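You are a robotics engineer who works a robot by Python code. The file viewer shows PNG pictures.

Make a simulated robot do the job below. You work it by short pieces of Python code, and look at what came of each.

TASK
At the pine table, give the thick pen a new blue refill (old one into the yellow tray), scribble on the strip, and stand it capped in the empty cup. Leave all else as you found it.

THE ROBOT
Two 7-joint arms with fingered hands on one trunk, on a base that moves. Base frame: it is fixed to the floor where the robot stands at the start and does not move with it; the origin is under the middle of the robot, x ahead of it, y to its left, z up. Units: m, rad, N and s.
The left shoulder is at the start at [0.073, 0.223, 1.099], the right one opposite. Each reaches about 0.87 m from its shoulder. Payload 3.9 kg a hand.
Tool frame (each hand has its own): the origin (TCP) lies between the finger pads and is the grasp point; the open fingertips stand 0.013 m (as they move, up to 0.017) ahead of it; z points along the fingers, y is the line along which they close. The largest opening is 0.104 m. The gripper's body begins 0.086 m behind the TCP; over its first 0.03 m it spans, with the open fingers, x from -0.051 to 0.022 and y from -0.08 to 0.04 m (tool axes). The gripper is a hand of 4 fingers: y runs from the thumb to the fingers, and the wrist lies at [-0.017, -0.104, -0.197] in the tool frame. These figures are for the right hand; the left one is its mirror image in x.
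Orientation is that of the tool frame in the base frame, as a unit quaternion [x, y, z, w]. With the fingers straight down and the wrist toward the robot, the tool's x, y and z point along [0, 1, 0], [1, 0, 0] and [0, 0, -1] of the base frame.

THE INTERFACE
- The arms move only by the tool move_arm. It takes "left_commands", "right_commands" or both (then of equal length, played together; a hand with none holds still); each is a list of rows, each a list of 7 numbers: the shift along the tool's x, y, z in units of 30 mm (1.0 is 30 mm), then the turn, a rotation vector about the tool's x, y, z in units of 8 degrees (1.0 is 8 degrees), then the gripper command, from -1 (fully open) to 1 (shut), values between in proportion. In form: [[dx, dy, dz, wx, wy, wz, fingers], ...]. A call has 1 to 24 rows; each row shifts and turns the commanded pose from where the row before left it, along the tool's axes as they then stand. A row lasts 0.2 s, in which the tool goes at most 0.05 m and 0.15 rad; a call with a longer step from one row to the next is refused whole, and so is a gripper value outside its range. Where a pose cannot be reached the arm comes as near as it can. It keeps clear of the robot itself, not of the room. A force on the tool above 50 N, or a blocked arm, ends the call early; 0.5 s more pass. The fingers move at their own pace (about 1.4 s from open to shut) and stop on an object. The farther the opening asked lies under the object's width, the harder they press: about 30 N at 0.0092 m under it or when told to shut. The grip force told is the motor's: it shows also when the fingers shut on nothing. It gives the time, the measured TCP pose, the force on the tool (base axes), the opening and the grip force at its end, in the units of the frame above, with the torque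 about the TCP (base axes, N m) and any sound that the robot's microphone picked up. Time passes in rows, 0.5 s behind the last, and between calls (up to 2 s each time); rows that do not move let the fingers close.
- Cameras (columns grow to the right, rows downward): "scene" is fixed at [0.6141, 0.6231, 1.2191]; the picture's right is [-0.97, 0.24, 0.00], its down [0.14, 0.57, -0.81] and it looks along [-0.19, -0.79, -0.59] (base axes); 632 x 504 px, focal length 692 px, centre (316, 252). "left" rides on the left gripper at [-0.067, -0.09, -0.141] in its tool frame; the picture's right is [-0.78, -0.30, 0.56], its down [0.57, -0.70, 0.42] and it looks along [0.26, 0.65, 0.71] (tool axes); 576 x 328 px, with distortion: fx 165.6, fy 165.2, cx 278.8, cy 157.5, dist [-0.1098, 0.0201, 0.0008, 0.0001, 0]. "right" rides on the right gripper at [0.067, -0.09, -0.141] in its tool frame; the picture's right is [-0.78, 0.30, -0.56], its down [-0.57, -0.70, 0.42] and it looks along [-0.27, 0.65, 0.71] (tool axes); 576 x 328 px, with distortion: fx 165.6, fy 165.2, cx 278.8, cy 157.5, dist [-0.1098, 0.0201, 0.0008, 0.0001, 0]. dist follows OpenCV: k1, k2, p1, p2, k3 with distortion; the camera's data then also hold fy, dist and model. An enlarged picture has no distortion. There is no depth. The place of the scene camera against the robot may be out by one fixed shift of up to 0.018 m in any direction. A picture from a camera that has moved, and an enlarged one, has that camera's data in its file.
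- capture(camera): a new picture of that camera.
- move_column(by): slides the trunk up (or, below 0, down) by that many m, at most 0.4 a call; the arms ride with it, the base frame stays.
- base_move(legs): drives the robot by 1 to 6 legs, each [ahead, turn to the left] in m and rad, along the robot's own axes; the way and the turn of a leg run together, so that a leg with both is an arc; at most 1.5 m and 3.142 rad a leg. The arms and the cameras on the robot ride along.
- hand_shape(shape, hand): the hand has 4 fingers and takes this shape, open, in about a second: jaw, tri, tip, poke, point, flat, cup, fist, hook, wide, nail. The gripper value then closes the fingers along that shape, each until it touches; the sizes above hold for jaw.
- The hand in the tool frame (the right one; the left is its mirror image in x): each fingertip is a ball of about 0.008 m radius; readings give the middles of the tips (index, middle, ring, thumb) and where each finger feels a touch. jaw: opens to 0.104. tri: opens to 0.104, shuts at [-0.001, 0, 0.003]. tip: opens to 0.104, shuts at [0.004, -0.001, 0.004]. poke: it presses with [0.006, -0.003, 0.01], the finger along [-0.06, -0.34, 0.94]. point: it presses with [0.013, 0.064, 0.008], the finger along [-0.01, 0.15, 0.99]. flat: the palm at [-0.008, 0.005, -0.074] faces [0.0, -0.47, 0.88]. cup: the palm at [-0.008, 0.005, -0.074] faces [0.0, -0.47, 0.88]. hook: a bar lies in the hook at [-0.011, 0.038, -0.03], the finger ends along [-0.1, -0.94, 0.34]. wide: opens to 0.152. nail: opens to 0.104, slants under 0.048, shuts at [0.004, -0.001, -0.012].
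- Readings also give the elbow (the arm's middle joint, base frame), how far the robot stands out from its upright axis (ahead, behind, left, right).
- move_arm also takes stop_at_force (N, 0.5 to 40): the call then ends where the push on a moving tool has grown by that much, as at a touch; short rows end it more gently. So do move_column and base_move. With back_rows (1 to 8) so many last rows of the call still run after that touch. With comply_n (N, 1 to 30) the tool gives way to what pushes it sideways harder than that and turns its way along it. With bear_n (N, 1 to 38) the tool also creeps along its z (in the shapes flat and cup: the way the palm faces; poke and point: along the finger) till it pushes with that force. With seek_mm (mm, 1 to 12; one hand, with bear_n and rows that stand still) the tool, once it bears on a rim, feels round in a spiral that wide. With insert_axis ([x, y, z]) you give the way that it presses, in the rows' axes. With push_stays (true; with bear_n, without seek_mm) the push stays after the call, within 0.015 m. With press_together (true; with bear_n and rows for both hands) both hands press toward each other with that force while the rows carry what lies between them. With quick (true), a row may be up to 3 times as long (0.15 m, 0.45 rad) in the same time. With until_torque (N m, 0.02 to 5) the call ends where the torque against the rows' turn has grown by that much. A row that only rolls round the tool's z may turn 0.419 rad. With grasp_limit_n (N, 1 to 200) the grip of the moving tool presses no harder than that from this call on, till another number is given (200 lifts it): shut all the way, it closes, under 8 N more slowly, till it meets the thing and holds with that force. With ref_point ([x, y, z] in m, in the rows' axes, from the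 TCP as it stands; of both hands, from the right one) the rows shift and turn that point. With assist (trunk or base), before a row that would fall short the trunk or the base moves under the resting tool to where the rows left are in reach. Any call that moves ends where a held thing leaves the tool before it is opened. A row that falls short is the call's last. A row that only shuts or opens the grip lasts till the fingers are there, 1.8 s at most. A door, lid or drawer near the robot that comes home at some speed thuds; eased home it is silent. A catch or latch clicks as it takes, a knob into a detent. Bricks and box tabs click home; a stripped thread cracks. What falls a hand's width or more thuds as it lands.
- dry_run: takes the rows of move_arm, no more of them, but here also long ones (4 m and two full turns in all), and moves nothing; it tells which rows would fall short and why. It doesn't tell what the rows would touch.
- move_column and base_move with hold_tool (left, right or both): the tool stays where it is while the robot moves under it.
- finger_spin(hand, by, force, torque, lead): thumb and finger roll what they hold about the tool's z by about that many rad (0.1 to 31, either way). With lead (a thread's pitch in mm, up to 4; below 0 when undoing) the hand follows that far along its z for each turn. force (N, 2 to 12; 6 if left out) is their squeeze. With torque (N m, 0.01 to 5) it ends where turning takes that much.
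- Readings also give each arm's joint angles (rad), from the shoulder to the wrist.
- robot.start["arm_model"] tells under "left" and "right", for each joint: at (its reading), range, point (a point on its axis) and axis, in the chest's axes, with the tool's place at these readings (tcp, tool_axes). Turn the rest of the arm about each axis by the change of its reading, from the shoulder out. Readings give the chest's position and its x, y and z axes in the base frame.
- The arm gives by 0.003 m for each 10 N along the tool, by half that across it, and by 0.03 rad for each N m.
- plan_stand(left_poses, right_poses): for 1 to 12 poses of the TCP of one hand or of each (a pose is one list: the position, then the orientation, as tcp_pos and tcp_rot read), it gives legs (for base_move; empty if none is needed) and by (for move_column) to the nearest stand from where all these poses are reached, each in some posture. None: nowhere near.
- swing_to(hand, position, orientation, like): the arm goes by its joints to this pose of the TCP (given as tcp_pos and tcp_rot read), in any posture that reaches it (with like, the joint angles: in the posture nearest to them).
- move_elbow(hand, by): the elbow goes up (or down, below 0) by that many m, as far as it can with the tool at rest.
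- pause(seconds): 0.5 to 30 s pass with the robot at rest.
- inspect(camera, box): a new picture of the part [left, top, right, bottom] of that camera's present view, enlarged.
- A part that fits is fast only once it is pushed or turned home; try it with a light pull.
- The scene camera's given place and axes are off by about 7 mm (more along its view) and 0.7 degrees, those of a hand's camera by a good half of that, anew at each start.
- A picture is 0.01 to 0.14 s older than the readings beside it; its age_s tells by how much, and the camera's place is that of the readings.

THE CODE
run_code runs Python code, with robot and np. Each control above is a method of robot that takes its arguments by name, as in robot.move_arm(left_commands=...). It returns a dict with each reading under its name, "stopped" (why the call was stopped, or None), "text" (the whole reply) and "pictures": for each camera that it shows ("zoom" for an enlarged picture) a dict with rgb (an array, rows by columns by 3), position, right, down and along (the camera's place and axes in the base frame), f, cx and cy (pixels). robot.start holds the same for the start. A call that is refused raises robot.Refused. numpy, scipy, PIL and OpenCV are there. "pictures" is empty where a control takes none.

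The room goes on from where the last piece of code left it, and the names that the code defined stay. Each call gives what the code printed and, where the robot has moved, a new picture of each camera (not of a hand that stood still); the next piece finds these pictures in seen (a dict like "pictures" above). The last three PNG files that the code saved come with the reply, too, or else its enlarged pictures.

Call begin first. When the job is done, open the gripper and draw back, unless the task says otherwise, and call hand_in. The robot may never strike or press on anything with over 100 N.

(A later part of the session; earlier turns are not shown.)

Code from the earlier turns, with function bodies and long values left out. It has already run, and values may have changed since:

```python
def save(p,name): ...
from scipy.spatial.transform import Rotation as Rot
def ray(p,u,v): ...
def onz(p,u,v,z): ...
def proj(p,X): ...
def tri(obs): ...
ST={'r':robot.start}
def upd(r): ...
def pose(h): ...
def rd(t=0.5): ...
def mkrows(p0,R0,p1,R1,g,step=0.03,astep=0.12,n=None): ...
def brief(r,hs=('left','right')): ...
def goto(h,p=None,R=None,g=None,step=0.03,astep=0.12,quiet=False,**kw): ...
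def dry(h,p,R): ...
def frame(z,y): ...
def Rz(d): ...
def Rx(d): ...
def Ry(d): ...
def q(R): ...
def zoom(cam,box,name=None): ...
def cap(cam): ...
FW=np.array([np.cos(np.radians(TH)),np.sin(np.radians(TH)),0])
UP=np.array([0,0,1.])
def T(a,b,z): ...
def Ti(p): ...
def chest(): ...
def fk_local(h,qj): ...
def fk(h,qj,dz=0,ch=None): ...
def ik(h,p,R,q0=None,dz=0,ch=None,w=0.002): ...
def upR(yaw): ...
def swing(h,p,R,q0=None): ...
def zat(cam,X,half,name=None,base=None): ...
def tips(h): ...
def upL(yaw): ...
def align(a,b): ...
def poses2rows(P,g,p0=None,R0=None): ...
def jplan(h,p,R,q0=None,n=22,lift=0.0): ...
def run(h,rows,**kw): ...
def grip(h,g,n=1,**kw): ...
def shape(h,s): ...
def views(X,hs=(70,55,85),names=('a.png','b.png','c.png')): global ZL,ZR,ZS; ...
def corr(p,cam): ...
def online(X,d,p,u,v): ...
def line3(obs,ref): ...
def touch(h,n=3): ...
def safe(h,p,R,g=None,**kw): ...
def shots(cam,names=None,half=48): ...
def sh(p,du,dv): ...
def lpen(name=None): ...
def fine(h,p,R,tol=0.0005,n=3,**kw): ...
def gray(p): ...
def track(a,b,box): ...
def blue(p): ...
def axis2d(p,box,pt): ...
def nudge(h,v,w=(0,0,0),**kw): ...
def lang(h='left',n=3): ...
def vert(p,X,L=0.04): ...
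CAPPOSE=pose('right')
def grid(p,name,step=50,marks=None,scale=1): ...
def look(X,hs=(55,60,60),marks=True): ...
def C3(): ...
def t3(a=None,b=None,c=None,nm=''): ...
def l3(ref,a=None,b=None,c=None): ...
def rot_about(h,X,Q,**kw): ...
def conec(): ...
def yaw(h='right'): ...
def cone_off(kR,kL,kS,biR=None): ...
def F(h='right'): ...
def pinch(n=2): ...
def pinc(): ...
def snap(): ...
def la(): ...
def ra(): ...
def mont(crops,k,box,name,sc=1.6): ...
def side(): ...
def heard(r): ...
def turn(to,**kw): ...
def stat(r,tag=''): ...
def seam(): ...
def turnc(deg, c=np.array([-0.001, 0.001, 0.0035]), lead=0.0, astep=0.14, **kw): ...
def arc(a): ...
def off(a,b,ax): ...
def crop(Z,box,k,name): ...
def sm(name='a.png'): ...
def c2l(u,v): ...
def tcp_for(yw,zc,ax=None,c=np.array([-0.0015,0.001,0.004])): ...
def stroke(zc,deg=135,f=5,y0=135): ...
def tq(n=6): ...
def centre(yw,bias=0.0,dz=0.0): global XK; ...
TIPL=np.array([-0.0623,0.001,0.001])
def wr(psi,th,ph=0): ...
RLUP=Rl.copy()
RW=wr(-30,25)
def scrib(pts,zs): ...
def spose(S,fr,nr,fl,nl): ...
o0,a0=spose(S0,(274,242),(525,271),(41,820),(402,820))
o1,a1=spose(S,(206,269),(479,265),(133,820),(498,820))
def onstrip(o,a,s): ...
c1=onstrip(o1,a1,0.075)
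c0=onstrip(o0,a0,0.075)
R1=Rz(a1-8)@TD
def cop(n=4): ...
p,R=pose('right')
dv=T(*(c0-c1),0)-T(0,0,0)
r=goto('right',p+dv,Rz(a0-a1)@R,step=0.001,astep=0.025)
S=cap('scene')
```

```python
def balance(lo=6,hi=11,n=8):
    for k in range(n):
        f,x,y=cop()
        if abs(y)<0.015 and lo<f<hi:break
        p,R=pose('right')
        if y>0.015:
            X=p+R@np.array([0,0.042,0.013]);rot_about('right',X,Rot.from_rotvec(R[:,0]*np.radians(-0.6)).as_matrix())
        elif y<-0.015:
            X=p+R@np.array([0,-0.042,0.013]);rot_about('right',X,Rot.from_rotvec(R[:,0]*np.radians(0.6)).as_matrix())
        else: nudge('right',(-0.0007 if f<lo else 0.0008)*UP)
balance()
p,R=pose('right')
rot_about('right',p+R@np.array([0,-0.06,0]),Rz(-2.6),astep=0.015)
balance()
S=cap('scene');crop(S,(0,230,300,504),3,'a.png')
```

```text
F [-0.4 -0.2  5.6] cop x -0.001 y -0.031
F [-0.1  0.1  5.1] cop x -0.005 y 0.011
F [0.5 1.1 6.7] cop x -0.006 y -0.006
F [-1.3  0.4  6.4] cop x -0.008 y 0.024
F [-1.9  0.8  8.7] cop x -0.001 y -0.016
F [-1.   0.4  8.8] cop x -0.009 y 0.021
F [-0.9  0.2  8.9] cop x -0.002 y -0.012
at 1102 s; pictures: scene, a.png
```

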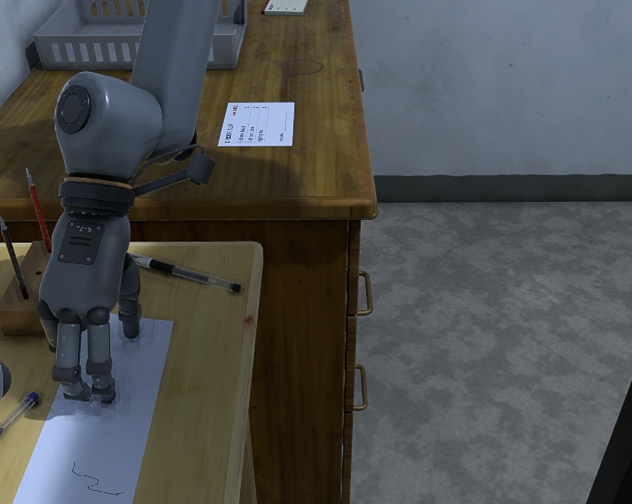

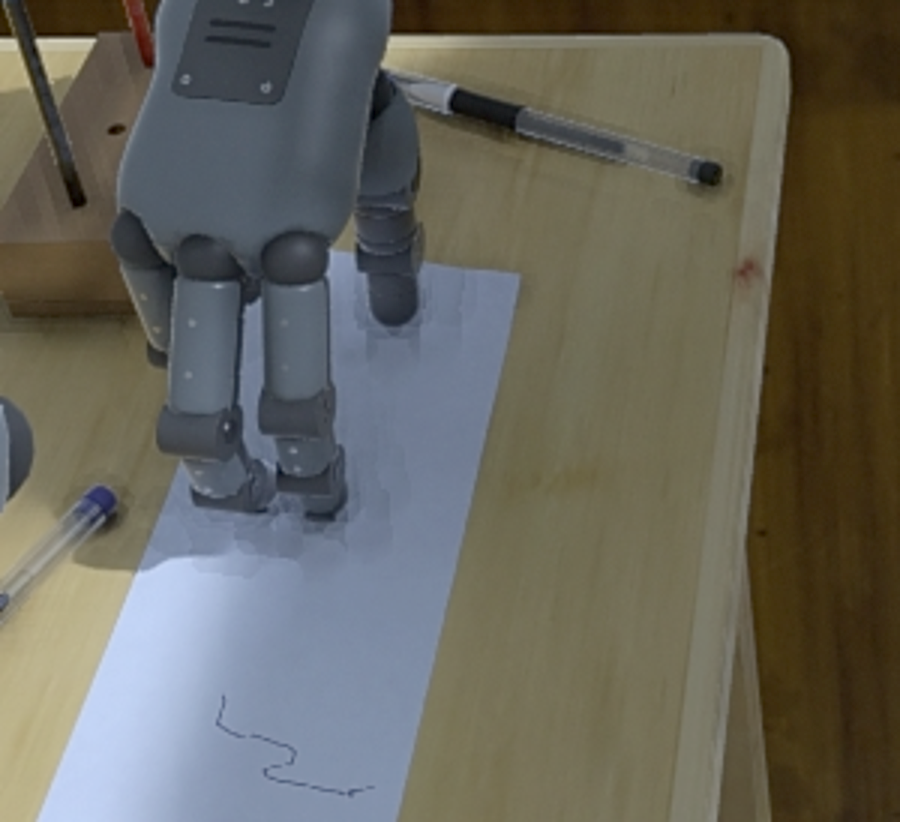

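```python
print(la())
safe('left',T(0.635,0.455,0.80)-RW@TIPL,RW,step=0.015,quiet=True)
goto('left',T(0.632,0.455,0.752)-RW@TIPL,RW,step=0.008,quiet=True)
r=goto('left',T(0.632,0.455,0.7432)-RW@TIPL,RW,step=0.001,stop_at_force=2.0)
r=rd();pl,Rl=pose('left');print(r['left_mean force'],Ti(pl+Rl@TIPL),la())
hh=np.array([0.866,-0.5]);yy=np.array([0.5,0.866]);cc=np.array([0.624,0.442])
pts=[cc+hh*0.0035*(k+1)+yy*0.016*(-1 if k%2==0 else 1) for k in range(8)]
r=scrib(pts[:4],0.7432)
r=rd();pl,Rl=pose('left');print(r['left_mean force'],Ti(pl+Rl@TIPL),la());cop()
look(T(0.635,0.43,0.75),(50,70,0))
```

```text
[-8.  1.  2.]
left p [0.7342 0.2949 0.7999] q [ 0.787 -0.303  0.502  0.191] F [0.2, -1.2, 2.0] T [0.01, 0.03, 0.03] gap 0.0071 gf 11.4
  > left_touch: [[-0.0078, 0.0061, 0.0039], [0.0115, 0.0047, 0.0041], -, [-0.0003, -0.0057, 0.0034]]
  > right_touch: [-, -, -, [0.004, -0.0481, 0.012]]
  err mm [ 0.3019  1.3497 -0.1856] deg 0.38
[0.47, -0.36, 1.01] [0.632  0.4563 0.7429] [-10.  -1.   4.]
None [-1.1, -0.5, 0.7] []
[0.18, -0.26, 0.54] [0.6438 0.4485 0.7452] [-12. -12.  -2.]
F [-0.2  0.6  9.3] cop x 0.001 y -0.030
at 1117 s; pictures: scene, right, left, a.png, b.png
```

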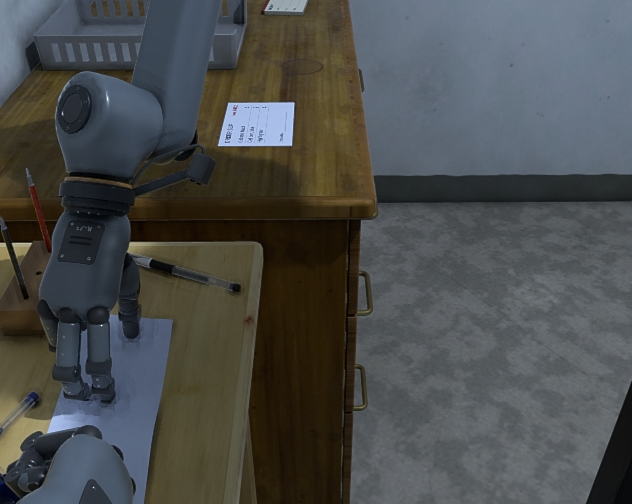

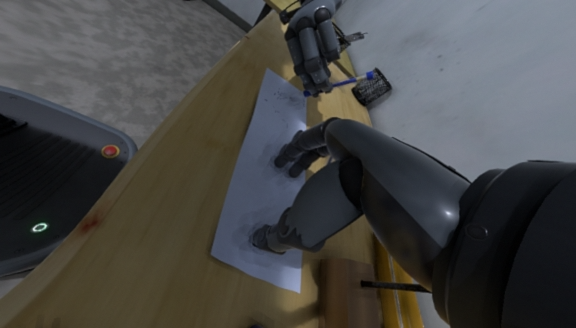

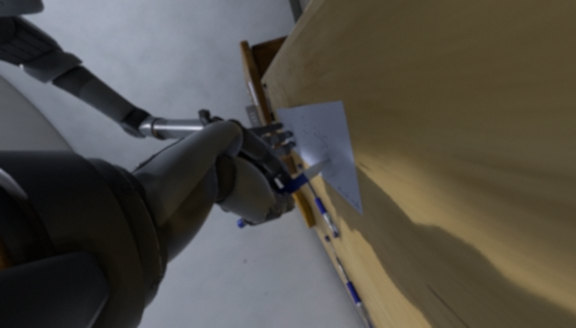

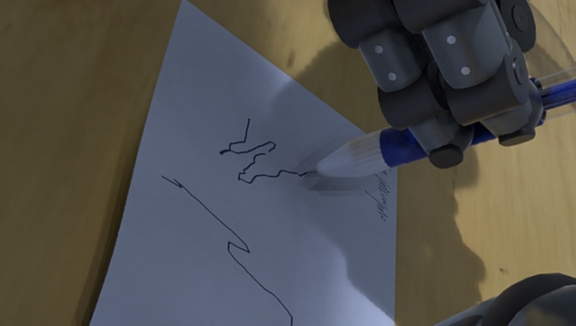

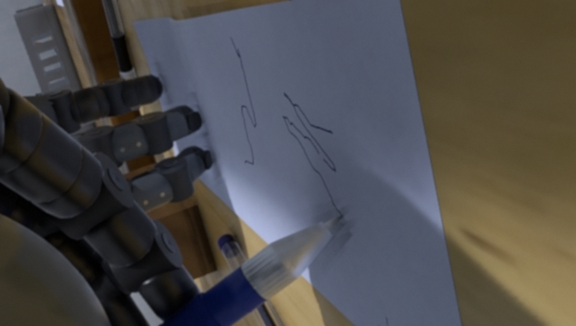

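```python
balance(7,12,3)
touch('left',4)
r=scrib(pts[4:],0.7435)
pl,Rl=pose('left')
goto('left',pl+0.015*UP,Rl,step=0.005,quiet=True)
touch('left',4)
safe('left',T(0.66,0.50,0.90)-RW@TIPL,RW,step=0.02,quiet=True)
ZR=zat('right',T(0.64,0.43,0.745),48,'a.png')
S=cap('scene');crop(S,(0,230,300,504),3,'b.png')
```

```text
F [-0.   0.7  9.5] cop x -0.001 y -0.012
  index tip [-8.  11.8  4.5] touch-tip [-0.2 -4.9 -0.3] ang -4.0
  middle tip [11.1 11.5  3.4] touch-tip [-0.3 -5.6 -0.1] ang -1.0
  thumb tip [ -0.4 -11.7   2.4] touch-tip [0.2 5.6 0.6] ang 6.0
  gap 0.0065 gf 11.3 F [0.71, -0.32, 0.63]
None [0.9, -0.5, 0.6] []
  index tip [-7.6 12.2  4.6] touch-tip [-0.5 -4.5 -0.8] ang -10.0
  middle tip [11.3 11.5  4. ] touch-tip [-0.2 -5.7 -0.1] ang -1.0
  thumb tip [ -0.  -11.2   3.1] touch-tip [-0.2  5.5 -0.4] ang -4.0
  gap 0.0073 gf 11.4 F [0.24, 0.0, -0.14]
at 1132 s; pictures: scene, left, a.png, b.png
```

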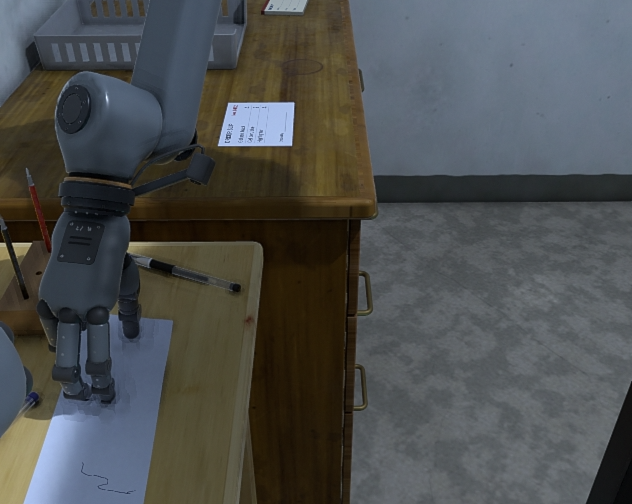

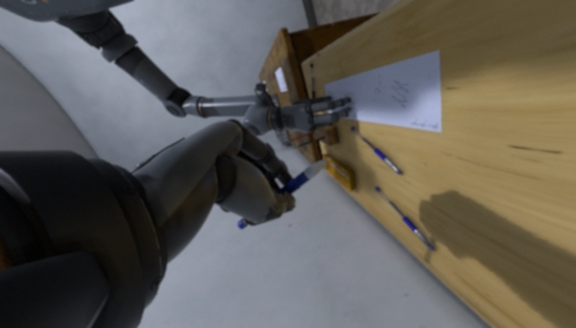

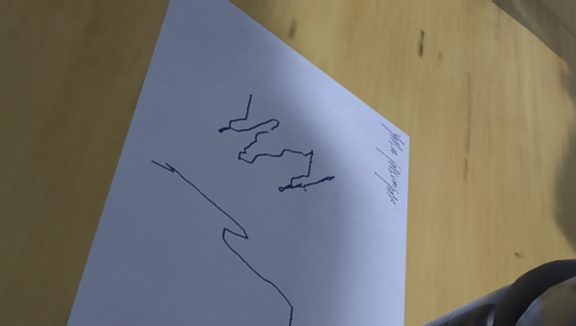

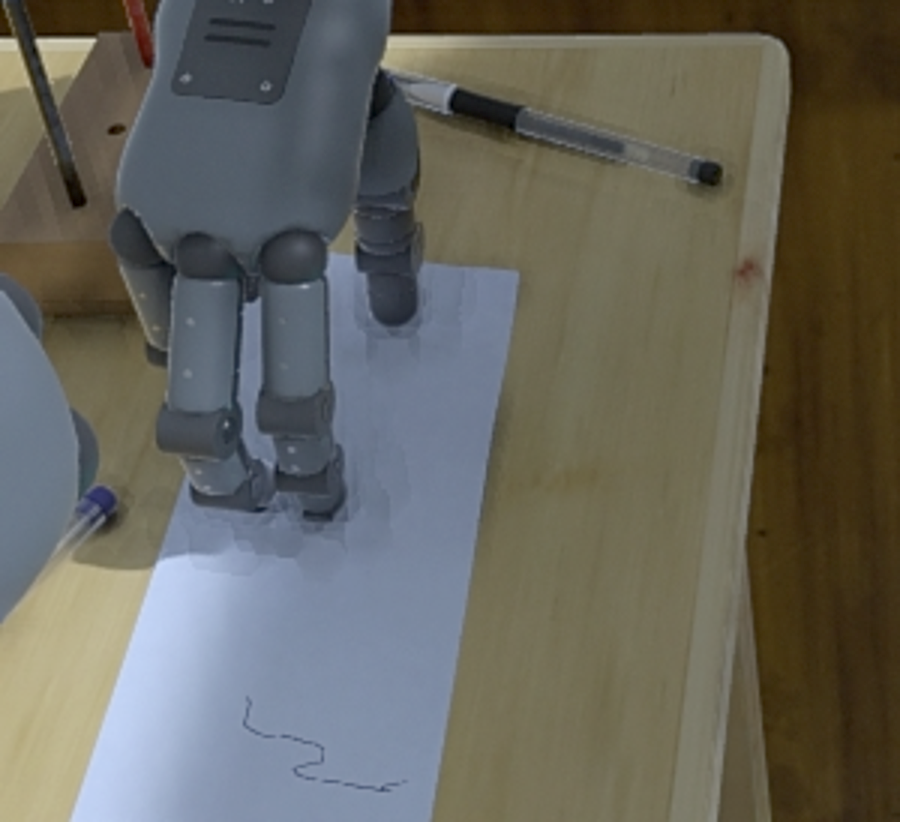

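```python
p,R=pose('right')
rot_about('right',p+R@np.array([0,-0.06,0]),Rz(-2.5),astep=0.015)
p,R=pose('right')
goto('right',p+0.012*UP,R,step=0.003,quiet=True)
safe('right',T(0.64,0.24,0.88),R,quiet=True)
safe('right',T(0.64,0.16,0.90),CAPPOSE[1],quiet=True)
pU=T(0.58,0.47,0.97)
rows=jplan('left',pU,RLUP,q0=np.array([0.169,0.749,-1.269,1.648,0.99,0.693,1.038]),n=24)
A=np.array(rows);print(np.linalg.norm(A[:,:3],axis=1).max()*30,np.linalg.norm(A[:,3:6],axis=1).max()*np.radians(8))
t=robot.dry_run(left_commands=rows)['text'].split('\n')[0];print(t)
p,R=pose('left');
for k,row in enumerate(rows):
    p=p+R@(np.array(row[:3])*0.03);R=R@Rot.from_rotvec(np.array(row[3:6])*np.radians(8)).as_matrix()
    if k%4==3:print(k,Ti(p).round(3),'cam',Ti(p+R@np.array([-0.067,-0.09,-0.141])).round(3),'wrist',Ti(p+R@np.array([0.017,-0.104,-0.197])).round(3))
S=cap('scene');crop(S,(0,230,300,504),3,'b.png')
print(Ti(CAPPOSE[0]))
```

```text
ik [-0.02  1.31 -0.96  2.06  0.9   0.68  1.36] 0.0 0.45 [0.23 0.8  1.17]
4.407155677518855 0.12106569322940039
every row is in reach
3 [0.666 0.485 0.957] cam [0.553 0.625 0.955] wrist [0.578 0.671 1.042]
7 [0.649 0.482 0.96 ] cam [0.52  0.608 0.968] wrist [0.566 0.678 1.026]
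11 [0.632 0.479 0.962] cam [0.497 0.596 0.987] wrist [0.548 0.682 1.005]
15 [0.614 0.476 0.965] cam [0.482 0.59  1.008] wrist [0.524 0.679 0.982]
19 [0.597 0.473 0.967] cam [0.473 0.591 1.023] wrist [0.491 0.669 0.961]
23 [0.58 0.47 0.97] cam [0.466 0.596 1.03 ] wrist [0.451 0.651 0.946]
[0.6453 0.1489 0.7822]
at 1139 s; pictures: scene, right, b.png
```

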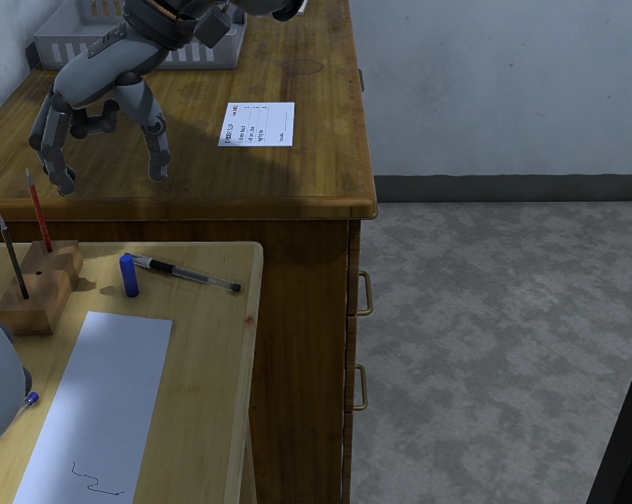

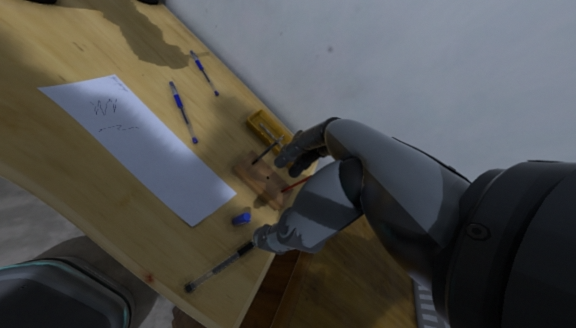

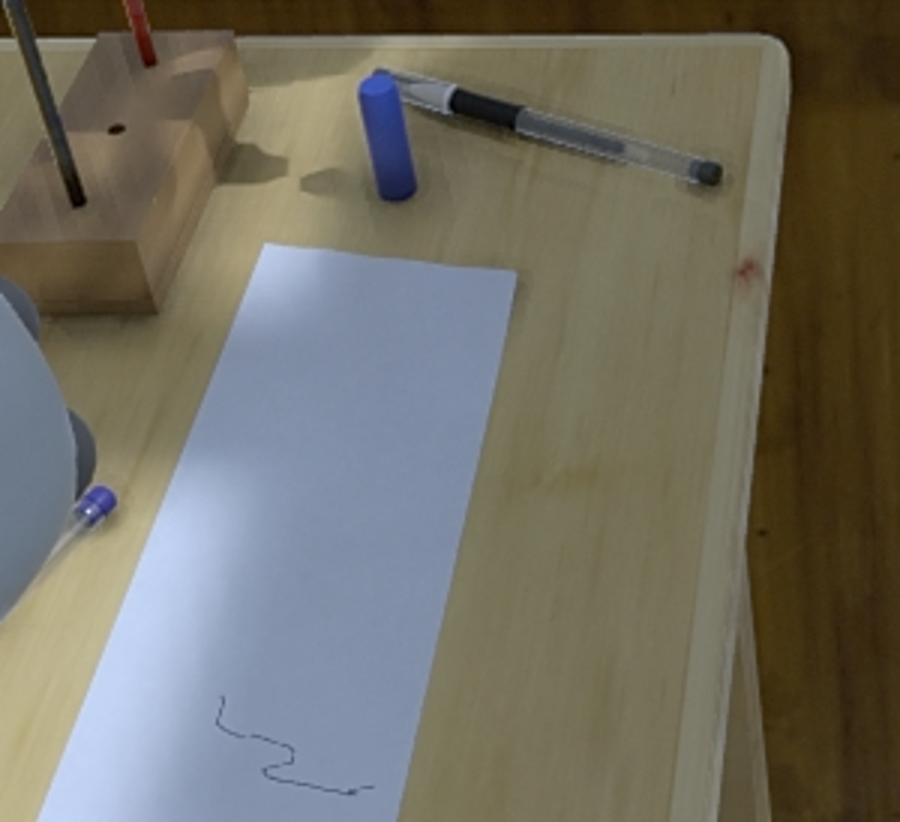

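```python
r=upd(robot.move_arm(left_commands=rows));print(r['left_joint angles'],r['stopped'],la())
safe('left',T(0.572,0.34,0.88),RLUP,step=0.015,quiet=True)
safe('left',T(0.572,0.315,0.84),RLUP,step=0.015,quiet=True)
print(la())
grip('right',0.3,3)
pK,RK=CAPPOSE
safe('right',pK+0.04*UP,RK,step=0.015)
r=rd();print(r['right_fingertips'])
look(T(0.645,0.15,0.80),(55,48,70))
```

```text
[-0.016, 1.321, -0.965, 2.063, 0.913, 0.686, 1.349] None [ 5. -4.  6.]
[-5. -6. -1.]
right p [0.6628 0.0082 0.8205] q [0.721 0.693 0.009 0.006] F [0.5, -0.1, 0.2] T [-0.01, -0.01, 0.01] gap 0.0347 gf 0.0
  > left_touch: [[-0.0081, 0.0068, 0.0038], [0.0118, 0.0054, 0.0032], -, [-0.0001, -0.0063, 0.0032]]
  err mm [ 0.6  0.2 -1.7] deg 0.18
[[0.0105, 0.0263, 0.0038], [-0.011, 0.0255, 0.0043], [-0.0295, -0.007, -0.0549], [-0.0001, -0.0263, 0.0029]]
at 1152 s; pictures: scene, right, left, a.png, b.png, c.png
```

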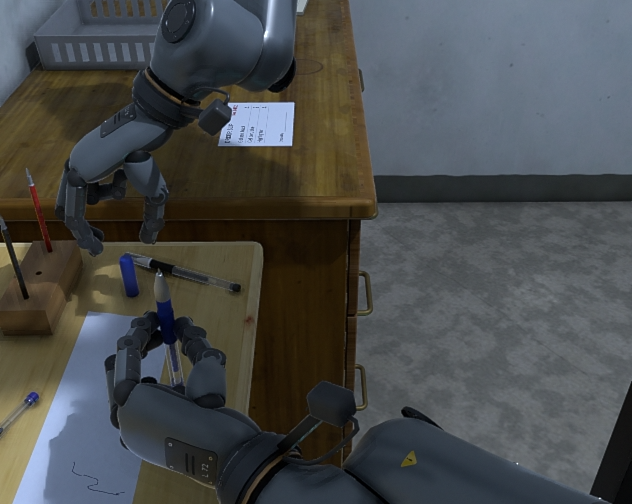

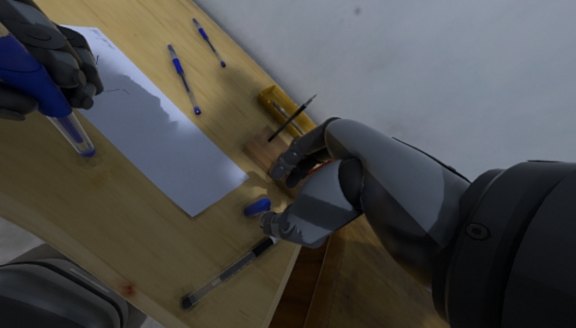

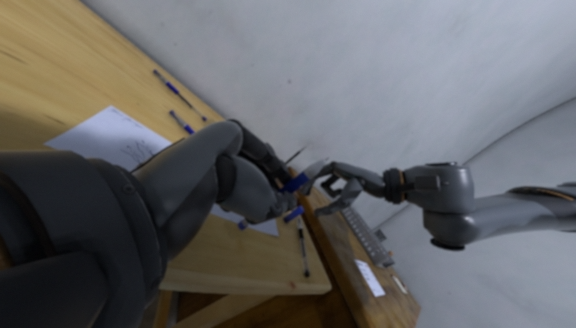

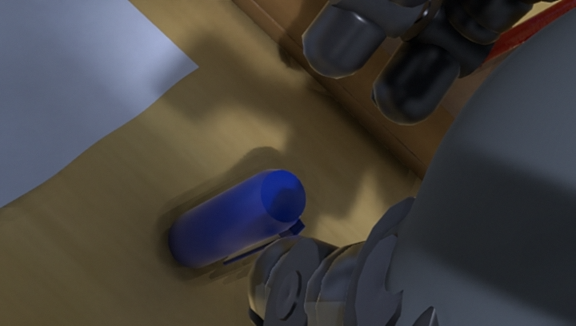

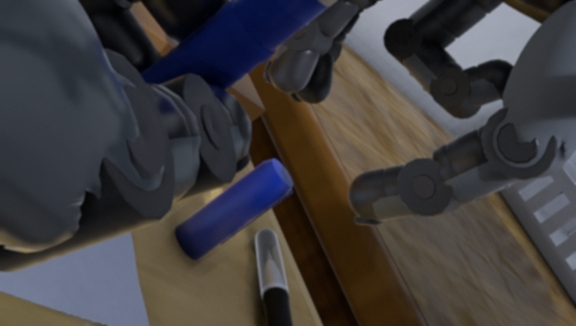

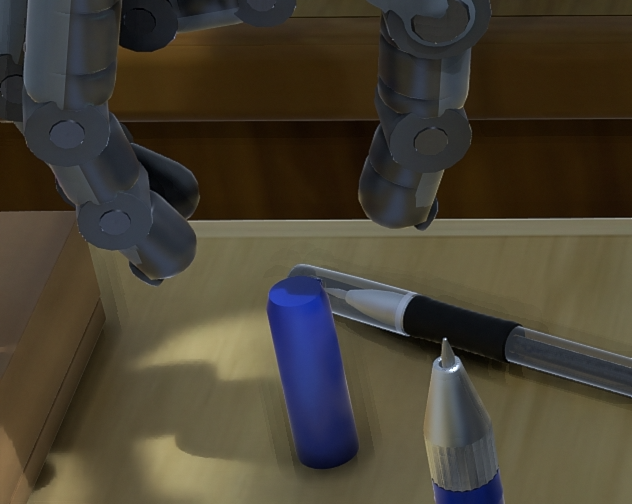

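```python
Xc=t3((283,196),(284,177),(296,291),'cap top')
t3((335,45),(291,72),(163,245),'index');t3((407,92),(312,83),(167,190),'middle');t3((288,280),(372,197),(393,193),'thumb')
```

```text
cap top [0.6445 0.1475 0.7941] res [1.6 1.1 1.1] in right [-1.8 -2.2 26.1]
index [0.6673 0.1642 0.8199] res [1.3 1.5 1. ] in right [10.8 23.7  0.9]
middle [0.6719 0.1431 0.8198] res [1.4 1.7 0.7] in right [-10.8  24.5   0.8]
thumb [0.6182 0.1462 0.8198] res [2.9 1.6 1.5] in right [  1.7 -27.8  -0.2]
at 1152 s; pictures: none, as the robot has not moved
```

```python
p,R=pose('right')
grip('right',0.45,2)
pt=p+R@np.array([-0.001,-0.001,0.0385])
goto('right',pt,R,step=0.006)
if np.linalg.norm(pose('right')[0]-pt)>0.0012: goto('right',pt,R)
r=grip('right',1.0,1,grasp_limit_n=4);r=grip('right',1.0,3)
touch('right',3)
look(T(0.645,0.15,0.78),(55,48,70))
```

```text
right p [0.6624 0.0066 0.7824] q [0.721 0.693 0.009 0.006] F [-0.1, -0.8, -0.3] T [0.01, 0.0, -0.01] gap 0.029 gf 0.0
  > left_touch: [[-0.0085, 0.0073, 0.0037], [0.0106, 0.0066, 0.0038], -, [-0.0001, -0.0053, 0.0029]]
  err mm [-0.2811 -0.9875  0.7168] deg 0.0
right p [0.6632 0.0081 0.7822] q [0.721 0.693 0.009 0.006] F [0.6, 0.4, -0.3] T [0.05, 0.0, 0.02] gap 0.029 gf 0.1
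  > left_touch: [[-0.0079, 0.0061, 0.0042], [0.0115, 0.0059, 0.0038], -, [-0.0002, -0.0061, 0.0026]]
  err mm [0.5189 0.5125 0.5168] deg 0.0
  index tip [ 7.7 10.3  3.4] touch-tip [-3.7 -5.   0.1] ang 1.0
  middle tip [-11.1   8.7   4.3] touch-tip [ 5.1 -2.3 -0.5] ang -12.0
  thumb tip [  0.  -12.9   2.2] touch-tip [0.3 6.9 0.3] ang 3.0
  gap 0.0078 gf 4.4 F [-0.12, -0.37, 0.25]
at 1159 s; pictures: scene, right, a.png, b.png, c.png
```

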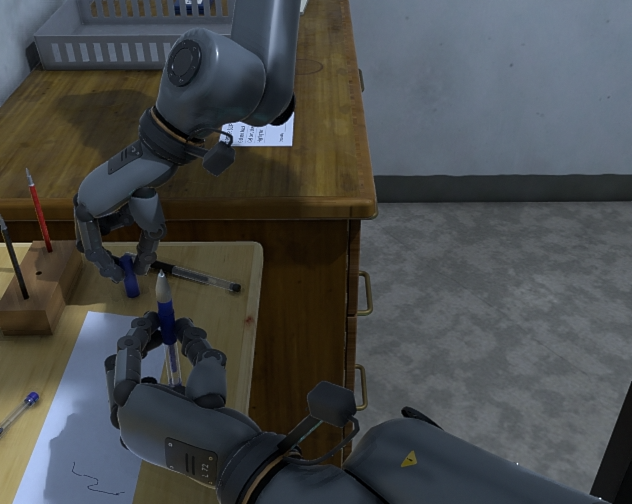

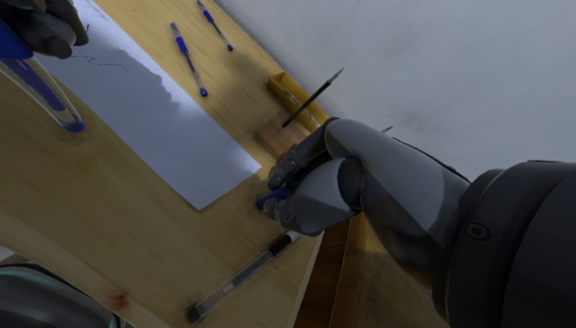

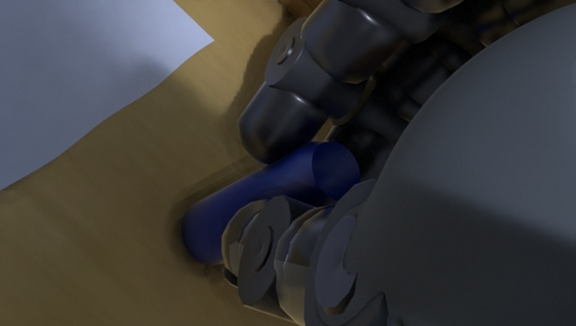

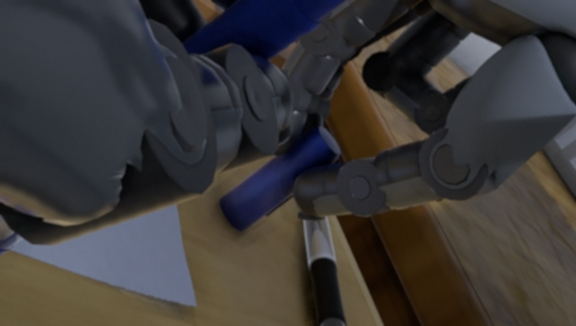

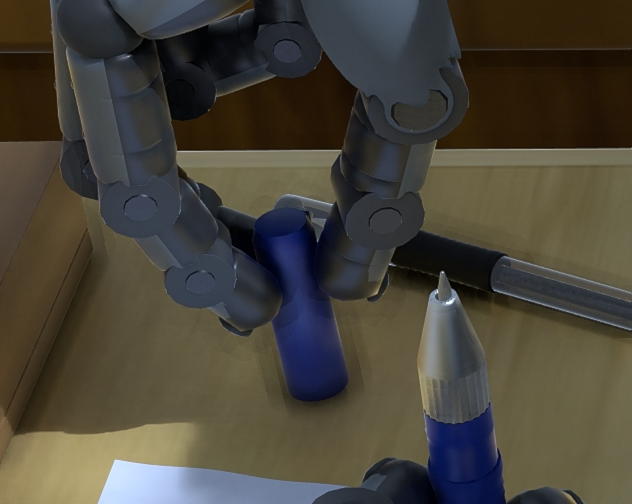

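```python
grip('right',1.0,2,grasp_limit_n=7)
p,R=pose('right')
goto('right',p+0.02*UP,R,step=0.005,quiet=True)
safe('right',T(0.635,0.17,0.94),R,step=0.02,quiet=True)
touch('right',2)
goto('left',T(0.572,0.315,0.826),RLUP,step=0.006,quiet=True)
pl,Rl=pose('left')
r=goto('left',pl-0.02*UP,Rl,step=0.0015,stop_at_force=2.0)
r=rd();print(r['left_mean force'],Ti(pose('left')[0]),la())
safe('right',T(0.571,0.312,0.935),R,step=0.015)
look(T(0.57,0.313,0.895),(55,75,75))
```

```text
index tip [ 7.4 10.   2.4] touch-tip [-3.3 -5.2  0.6] ang 7.0
  middle tip [-10.8  10.1   3.7] touch-tip [ 3.8 -5.2 -0.4] ang -4.0
  thumb tip [  0.8 -11.7   3.5] touch-tip [-1.2  5.4 -0.2] ang -3.0
  gap 0.0058 gf 7.2 F [0.15, -0.23, -0.19]
left p [0.6252 0.1852 0.8166] q [ 0.542  0.461 -0.495  0.5  ] F [0.2, 0.2, 1.2] T [0.0, 0.01, 0.01] gap 0.0063 gf 11.1
STOPPED stopped in row 8 (left hand): the force on the tool changed by as much as was asked; the commanded pose now lies on the row's line, as far along as the tool got
  > left_touch: [[-0.0078, 0.0072, 0.0043], [0.0108, 0.0056, 0.0047], -, [0.0003, -0.0054, 0.0029]]
  > right_touch: [[0.0035, 0.0046, 0.0026], [-0.0069, 0.0054, 0.0041], -, [0.0, -0.006, 0.0028]]
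  err mm [-0.1  0.1 12.1] deg 0.0
[0.32, 0.08, 1.34] [0.5713 0.3142 0.8166] [-8. -3. -4.]
right p [0.6238 0.1839 0.9336] q [0.721 0.693 0.008 0.005] F [-0.5, 0.8, -1.1] T [-0.03, -0.05, 0.0] gap 0.0054 gf 6.6
  > left_touch: [[-0.0083, 0.0063, 0.0046], [0.0118, 0.0063, 0.004], -, [-0.0005, -0.0064, 0.0037]]
  > right_touch: [[0.0044, 0.0053, 0.0034], [-0.007, 0.0053, 0.0031], -, [-0.0016, -0.006, 0.0028]]
  err mm [-0.5585  0.7021 -1.4   ] deg 0.16
at 1170 s; pictures: scene, right, left, a.png, b.png, c.png
```

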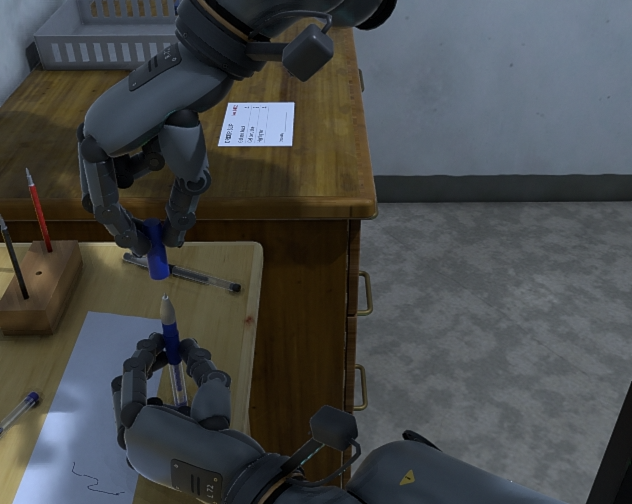

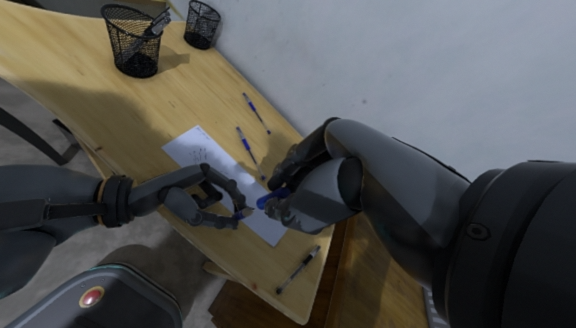

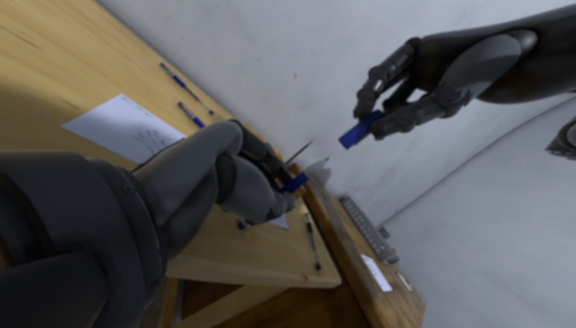

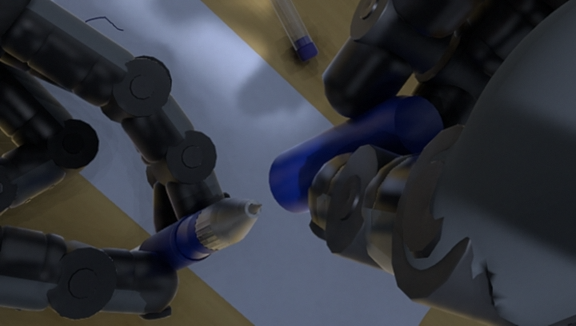

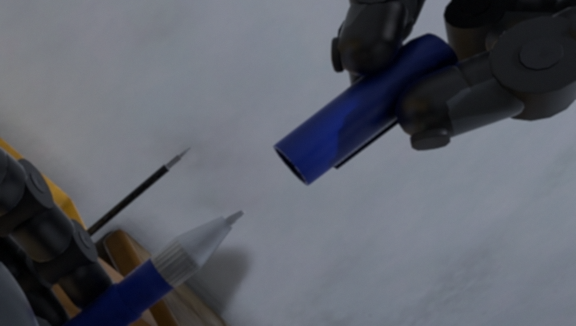

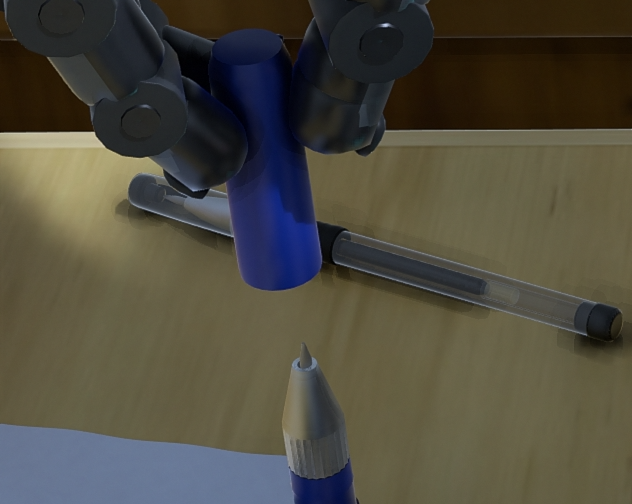

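```python
A=t3((297,181),(292,165),(280,268),'cap mouth');B=t3((412,125),(441,50),(248,47),'cap top')
C=t3((261,205),(242,212),(304,343),'tip');D=t3((205,228),(163,272),(320,462),'seam')
print('cap axis',Ti((B-A)/np.linalg.norm(B-A)),'pen axis',Ti((C-D)/np.linalg.norm(C-D)),'off',Ti(A-C)*1000)
A2=t3(None,(292,165),(280,268));B2=t3(None,(441,50),(248,47));C2=t3(None,(242,212),(304,343));D2=t3(None,(163,272),(320,462))
print('cap axis',Ti((B2-A2)/np.linalg.norm(B2-A2)),'pen axis',Ti((C2-D2)/np.linalg.norm(C2-D2)),'off',Ti(A2-C2)*1000)
```

```text
cap mouth [0.5695 0.3138 0.8985] res [2.6 1.9 0.8] in right [ 1.2 -1.2 35.1]
cap top [0.5695 0.3129 0.9452] res [2.1 1.9 0.7] in right [  0.5  -0.5 -11.6]
tip [0.5678 0.3131 0.8802] res [2.6 2.  0.6] in right [ 0.7 -3.4 53.4]
seam [0.5669 0.3151 0.8523] res [3.4 1.9 1.7] in right [ 2.7 -4.4 81.2]
cap axis [ 0.0001 -0.0186  0.9998] pen axis [ 0.0322 -0.0721  0.9969] off [ 1.7209  0.7167 18.2659]
 [0.5702 0.3153 0.8992] res [0.2 0.2] in right [ 2.6 -0.2 34.4]
 [0.5703 0.3136 0.9458] res [0.8 0.8] in right [  1.1   0.4 -12.2]
 [0.5683 0.3148 0.881 ] res [0.4 0.4] in right [ 2.3 -2.5 52.5]
 [0.5684 0.3159 0.8531] res [0. 0.] in right [ 3.3 -2.8 80.5]
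cap axis [ 0.0027 -0.0365  0.9993] pen axis [-0.0023 -0.0408  0.9992] off [ 1.8576  0.5457 18.208 ]
at 1170 s; pictures: none, as the robot has not moved
```

```python
p,R=pose('right')
d=T(-0.0019,0.0003,0)-T(0,0,0)
goto('right',p+d-0.012*UP,R,step=0.004,quiet=True)
r=goto('right',p+d-0.033*UP,R,step=0.003,stop_at_force=2.5)
look(T(0.569,0.314,0.862),(50,55,60))
```

```text
right p [0.621  0.1857 0.8982] q [0.721 0.693 0.009 0.006] F [1.3, 0.1, 0.5] T [0.0, 0.01, -0.02] gap 0.0043 gf 6.7
  > left_touch: [[-0.0083, 0.0065, 0.004], [0.0112, 0.0056, 0.0038], -, [-0.0003, -0.0056, 0.0034]]
  > right_touch: [[0.0037, 0.0056, 0.0037], [-0.0067, 0.0054, 0.0046], -, [0.0002, -0.0062, 0.0032]]
  err mm [-1.0075  1.1021 -2.4   ] deg 0.16
at 1174 s; pictures: scene, right, a.png, b.png, c.png
```

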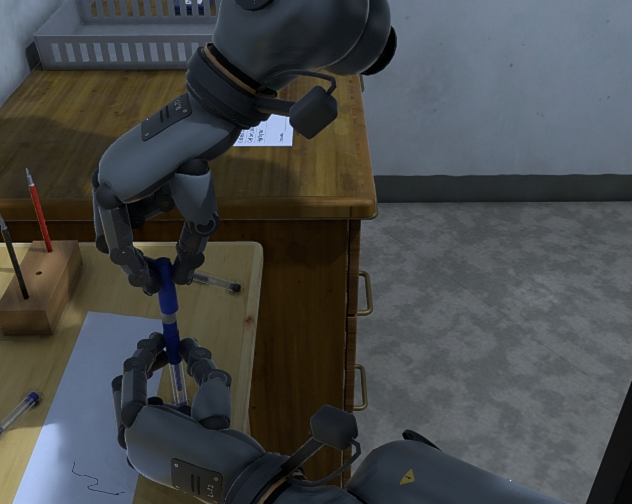

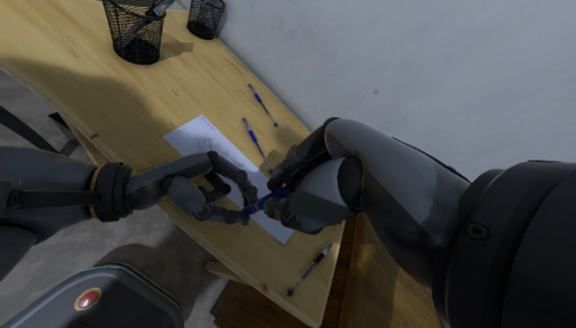

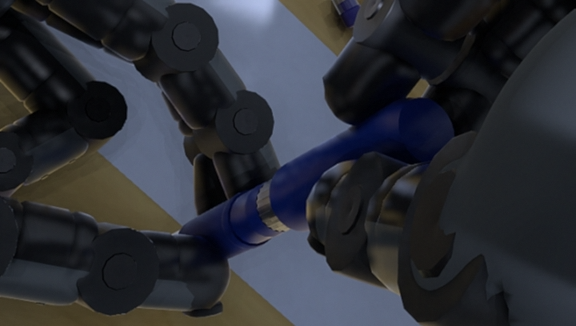

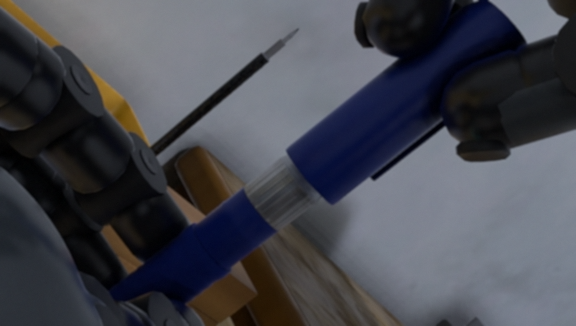

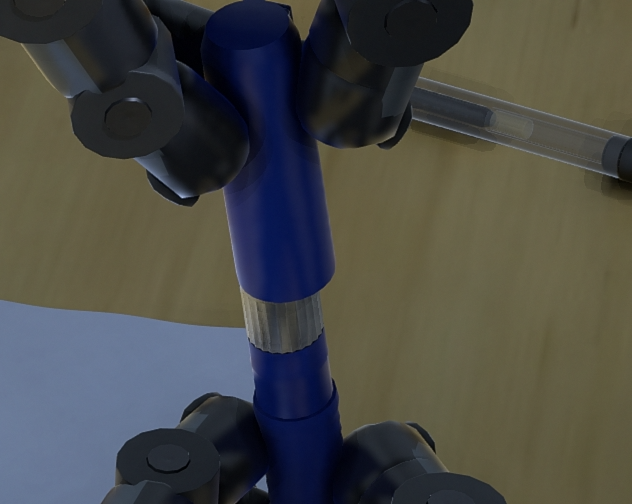

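```python
p,R=pose('right')
r=goto('right',p+0.0008*FW-0.025*UP,R,step=0.002,stop_at_force=3)
print(heard(r));touch('right',2);print(la(),ST['r']['left_mean force'])
look(T(0.569,0.314,0.85),(50,55,60))
```

```text
right p [0.6211 0.1837 0.8743] q [0.721 0.693 0.009 0.006] F [1.4, -0.8, 0.4] T [0.0, -0.01, -0.02] gap 0.0042 gf 6.8
  > left_touch: [[-0.0085, 0.0068, 0.0025], [0.0102, 0.0052, 0.0035], -, [0.0004, -0.0058, 0.0034]]
  > right_touch: [[0.0037, 0.0048, 0.0037], [-0.0062, 0.0048, 0.0058], -, [0.0001, -0.0067, 0.0026]]
  err mm [-0.6816 -1.8296  1.1   ] deg 0.0
[]
  index tip [ 7.7 10.1  4. ] touch-tip [-4.  -5.5  0. ] ang 0.0
  middle tip [-11.2   8.    3.8] touch-tip [ 4.4 -3.1  2.2] ang 36.0
  thumb tip [  0.6 -12.8   3.2] touch-tip [-0.3  6.8 -0.3] ang -3.0
  gap 0.0042 gf 7.2 F [1.33, -1.02, 0.11]
[-2. -5. -5.] [-1.03, 0.78, 1.33]
at 1178 s; pictures: scene, right, a.png, b.png, c.png
```

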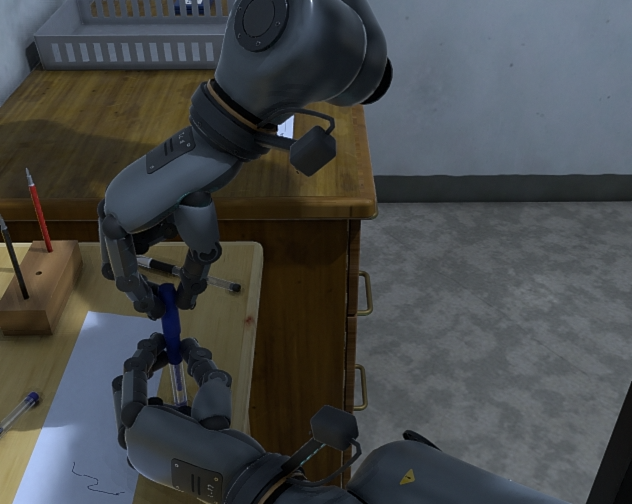

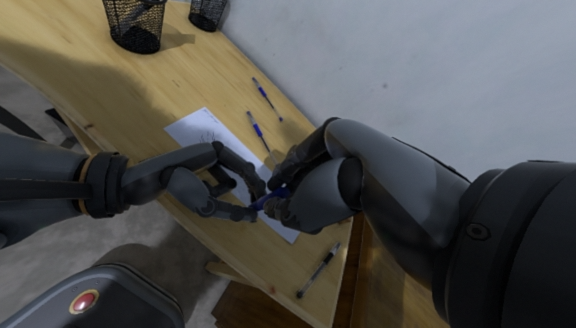

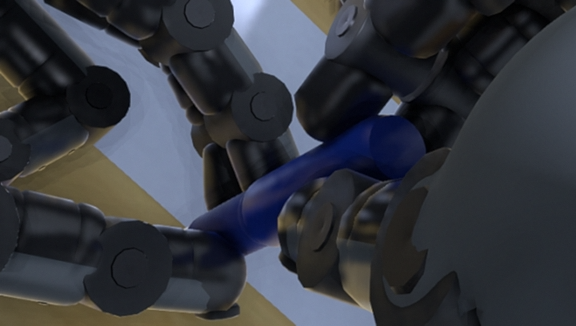

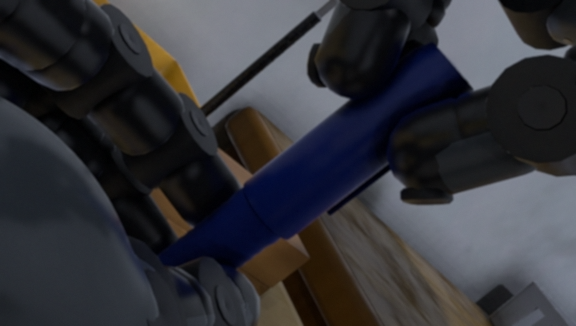

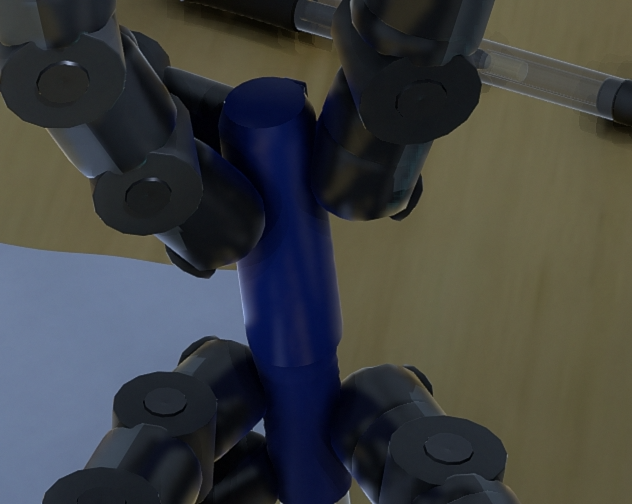

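```python
nudge('right',np.array([0.0011,-0.0007,0]))
grip('right',1.0,2,grasp_limit_n=10)
for k in range(7):
    p,R=pose('right')
    r=upd(robot.move_arm(right_commands=[[0,0,0.0008/0.03,0,0,0,1.0],[0,0,0,0,0,0,1.0],[0,0,0,0,0,0,1.0]]))
    print(k,round(pose('right')[0][2],4),r['right_mean force'],r['left_mean force'],heard(r),r['stopped'])
    if heard(r) or r['right_mean force'][2]>11:break
touch('right',2);print(la())
look(T(0.569,0.314,0.85),(50,55,60))
```

```text
0 0.8739 [-0.09, 0.01, 0.24] [-0.38, 0.85, 1.48] [] None
1 0.8723 [0.1, -0.57, -0.02] [0.1, 0.82, 1.35] [] None
2 0.8719 [-0.01, -0.63, 1.84] [0.64, 0.09, 1.43] [] None
3 0.8717 [0.24, -0.66, 3.04] [-0.19, 0.58, 1.77] [] None
4 0.8716 [0.71, -0.73, 2.87] [0.07, 0.19, 1.5] [] None
5 0.87 [1.05, -1.14, 4.16] [-0.62, 1.12, 0.59] [] None
6 0.8698 [0.58, -0.55, 4.4] [0.19, 1.03, 0.89] [] None
  index tip [ 7.9 10.   4. ] touch-tip [-3.8 -4.9 -1.1] ang -13.0
  middle tip [-11.1   8.5   3.9] touch-tip [ 3.8 -3.7  2.7] ang 36.0
  thumb tip [  0.8 -12.7   2.7] touch-tip [-0.8  6.7  0.1] ang 1.0
  gap 0.0053 gf 9.8 F [0.82, -0.95, 4.35]
[  5. -16.  -5.]
at 1185 s; pictures: scene, right, a.png, b.png, c.png
```

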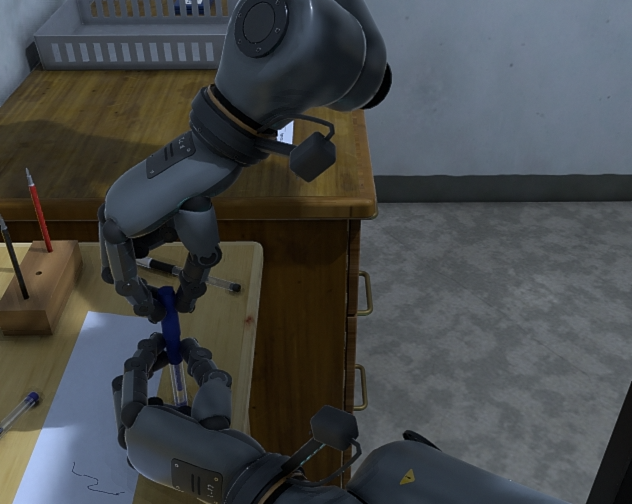

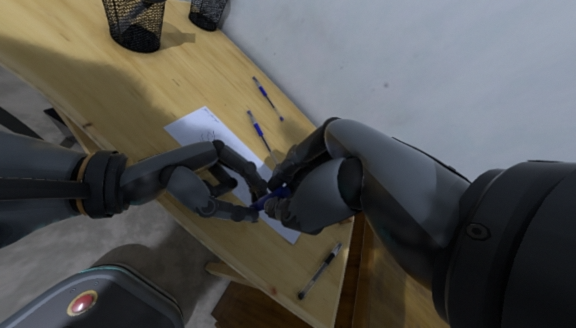

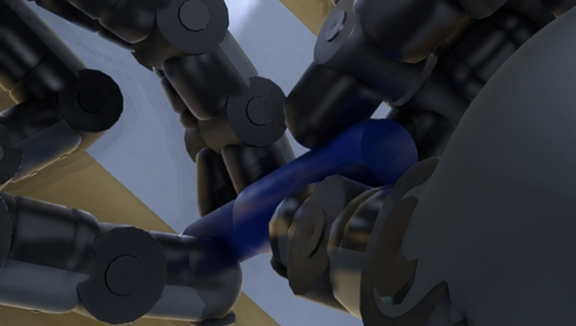

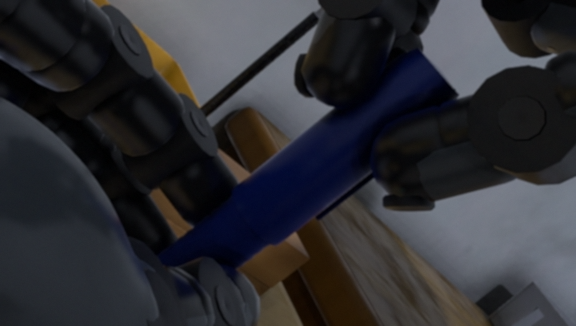

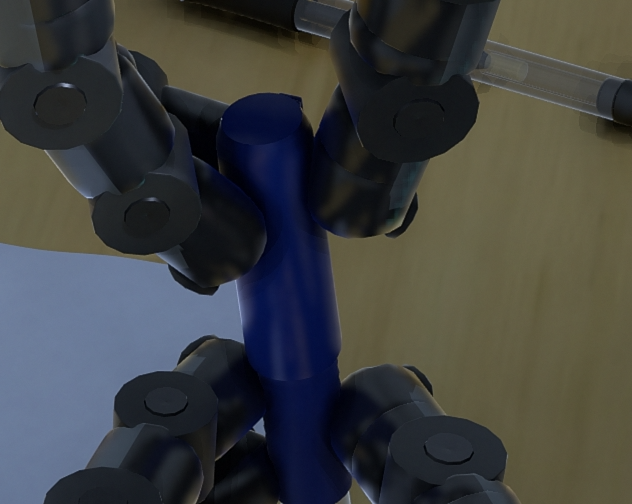

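```python
for k in range(9):
    r=upd(robot.move_arm(right_commands=[[0,0,0.0008/0.03,0,0,0,1.0],[0,0,0,0,0,0,1.0],[0,0,0,0,0,0,1.0]]))
    print(k,round(pose('right')[0][2],4),r['right_mean force'],r['left_mean force'],heard(r),r['stopped'])
    if heard(r) or r['right_mean force'][2]>11 or np.hypot(*r['right_mean force'][:2])>3:break
touch('right',2);print(la())
look(T(0.569,0.314,0.85),(50,55,60))
```

```text
0 0.8698 [0.04, -1.01, 6.07] [0.1, 1.42, 0.54] [] None
1 0.8698 [0.37, -0.52, 6.49] [0.58, 0.88, 1.02] [] None
2 0.8694 [-0.33, -0.55, 7.89] [0.68, 1.77, 0.36] [] None
3 0.8694 [-0.51, -1.1, 8.76] [0.11, 1.21, 0.48] [] None
4 0.868 [-0.25, -0.75, 10.7] [1.38, 1.12, 0.59] ['heard: snap'] None
  index tip [7.5 9.6 2.8] touch-tip [-3.5 -5.1 -0.2] ang -2.0
  middle tip [-11.8   7.8   3.1] touch-tip [ 4.6 -3.3  2.9] ang 41.0
  thumb tip [  0.5 -12.5   3.4] touch-tip [-0.8  6.6 -0.3] ang -3.0
  gap 0.0062 gf 10.1 F [-0.77, -0.74, 10.3]
[-5. -8.  1.]
at 1189 s; pictures: scene, a.png, b.png, c.png
```

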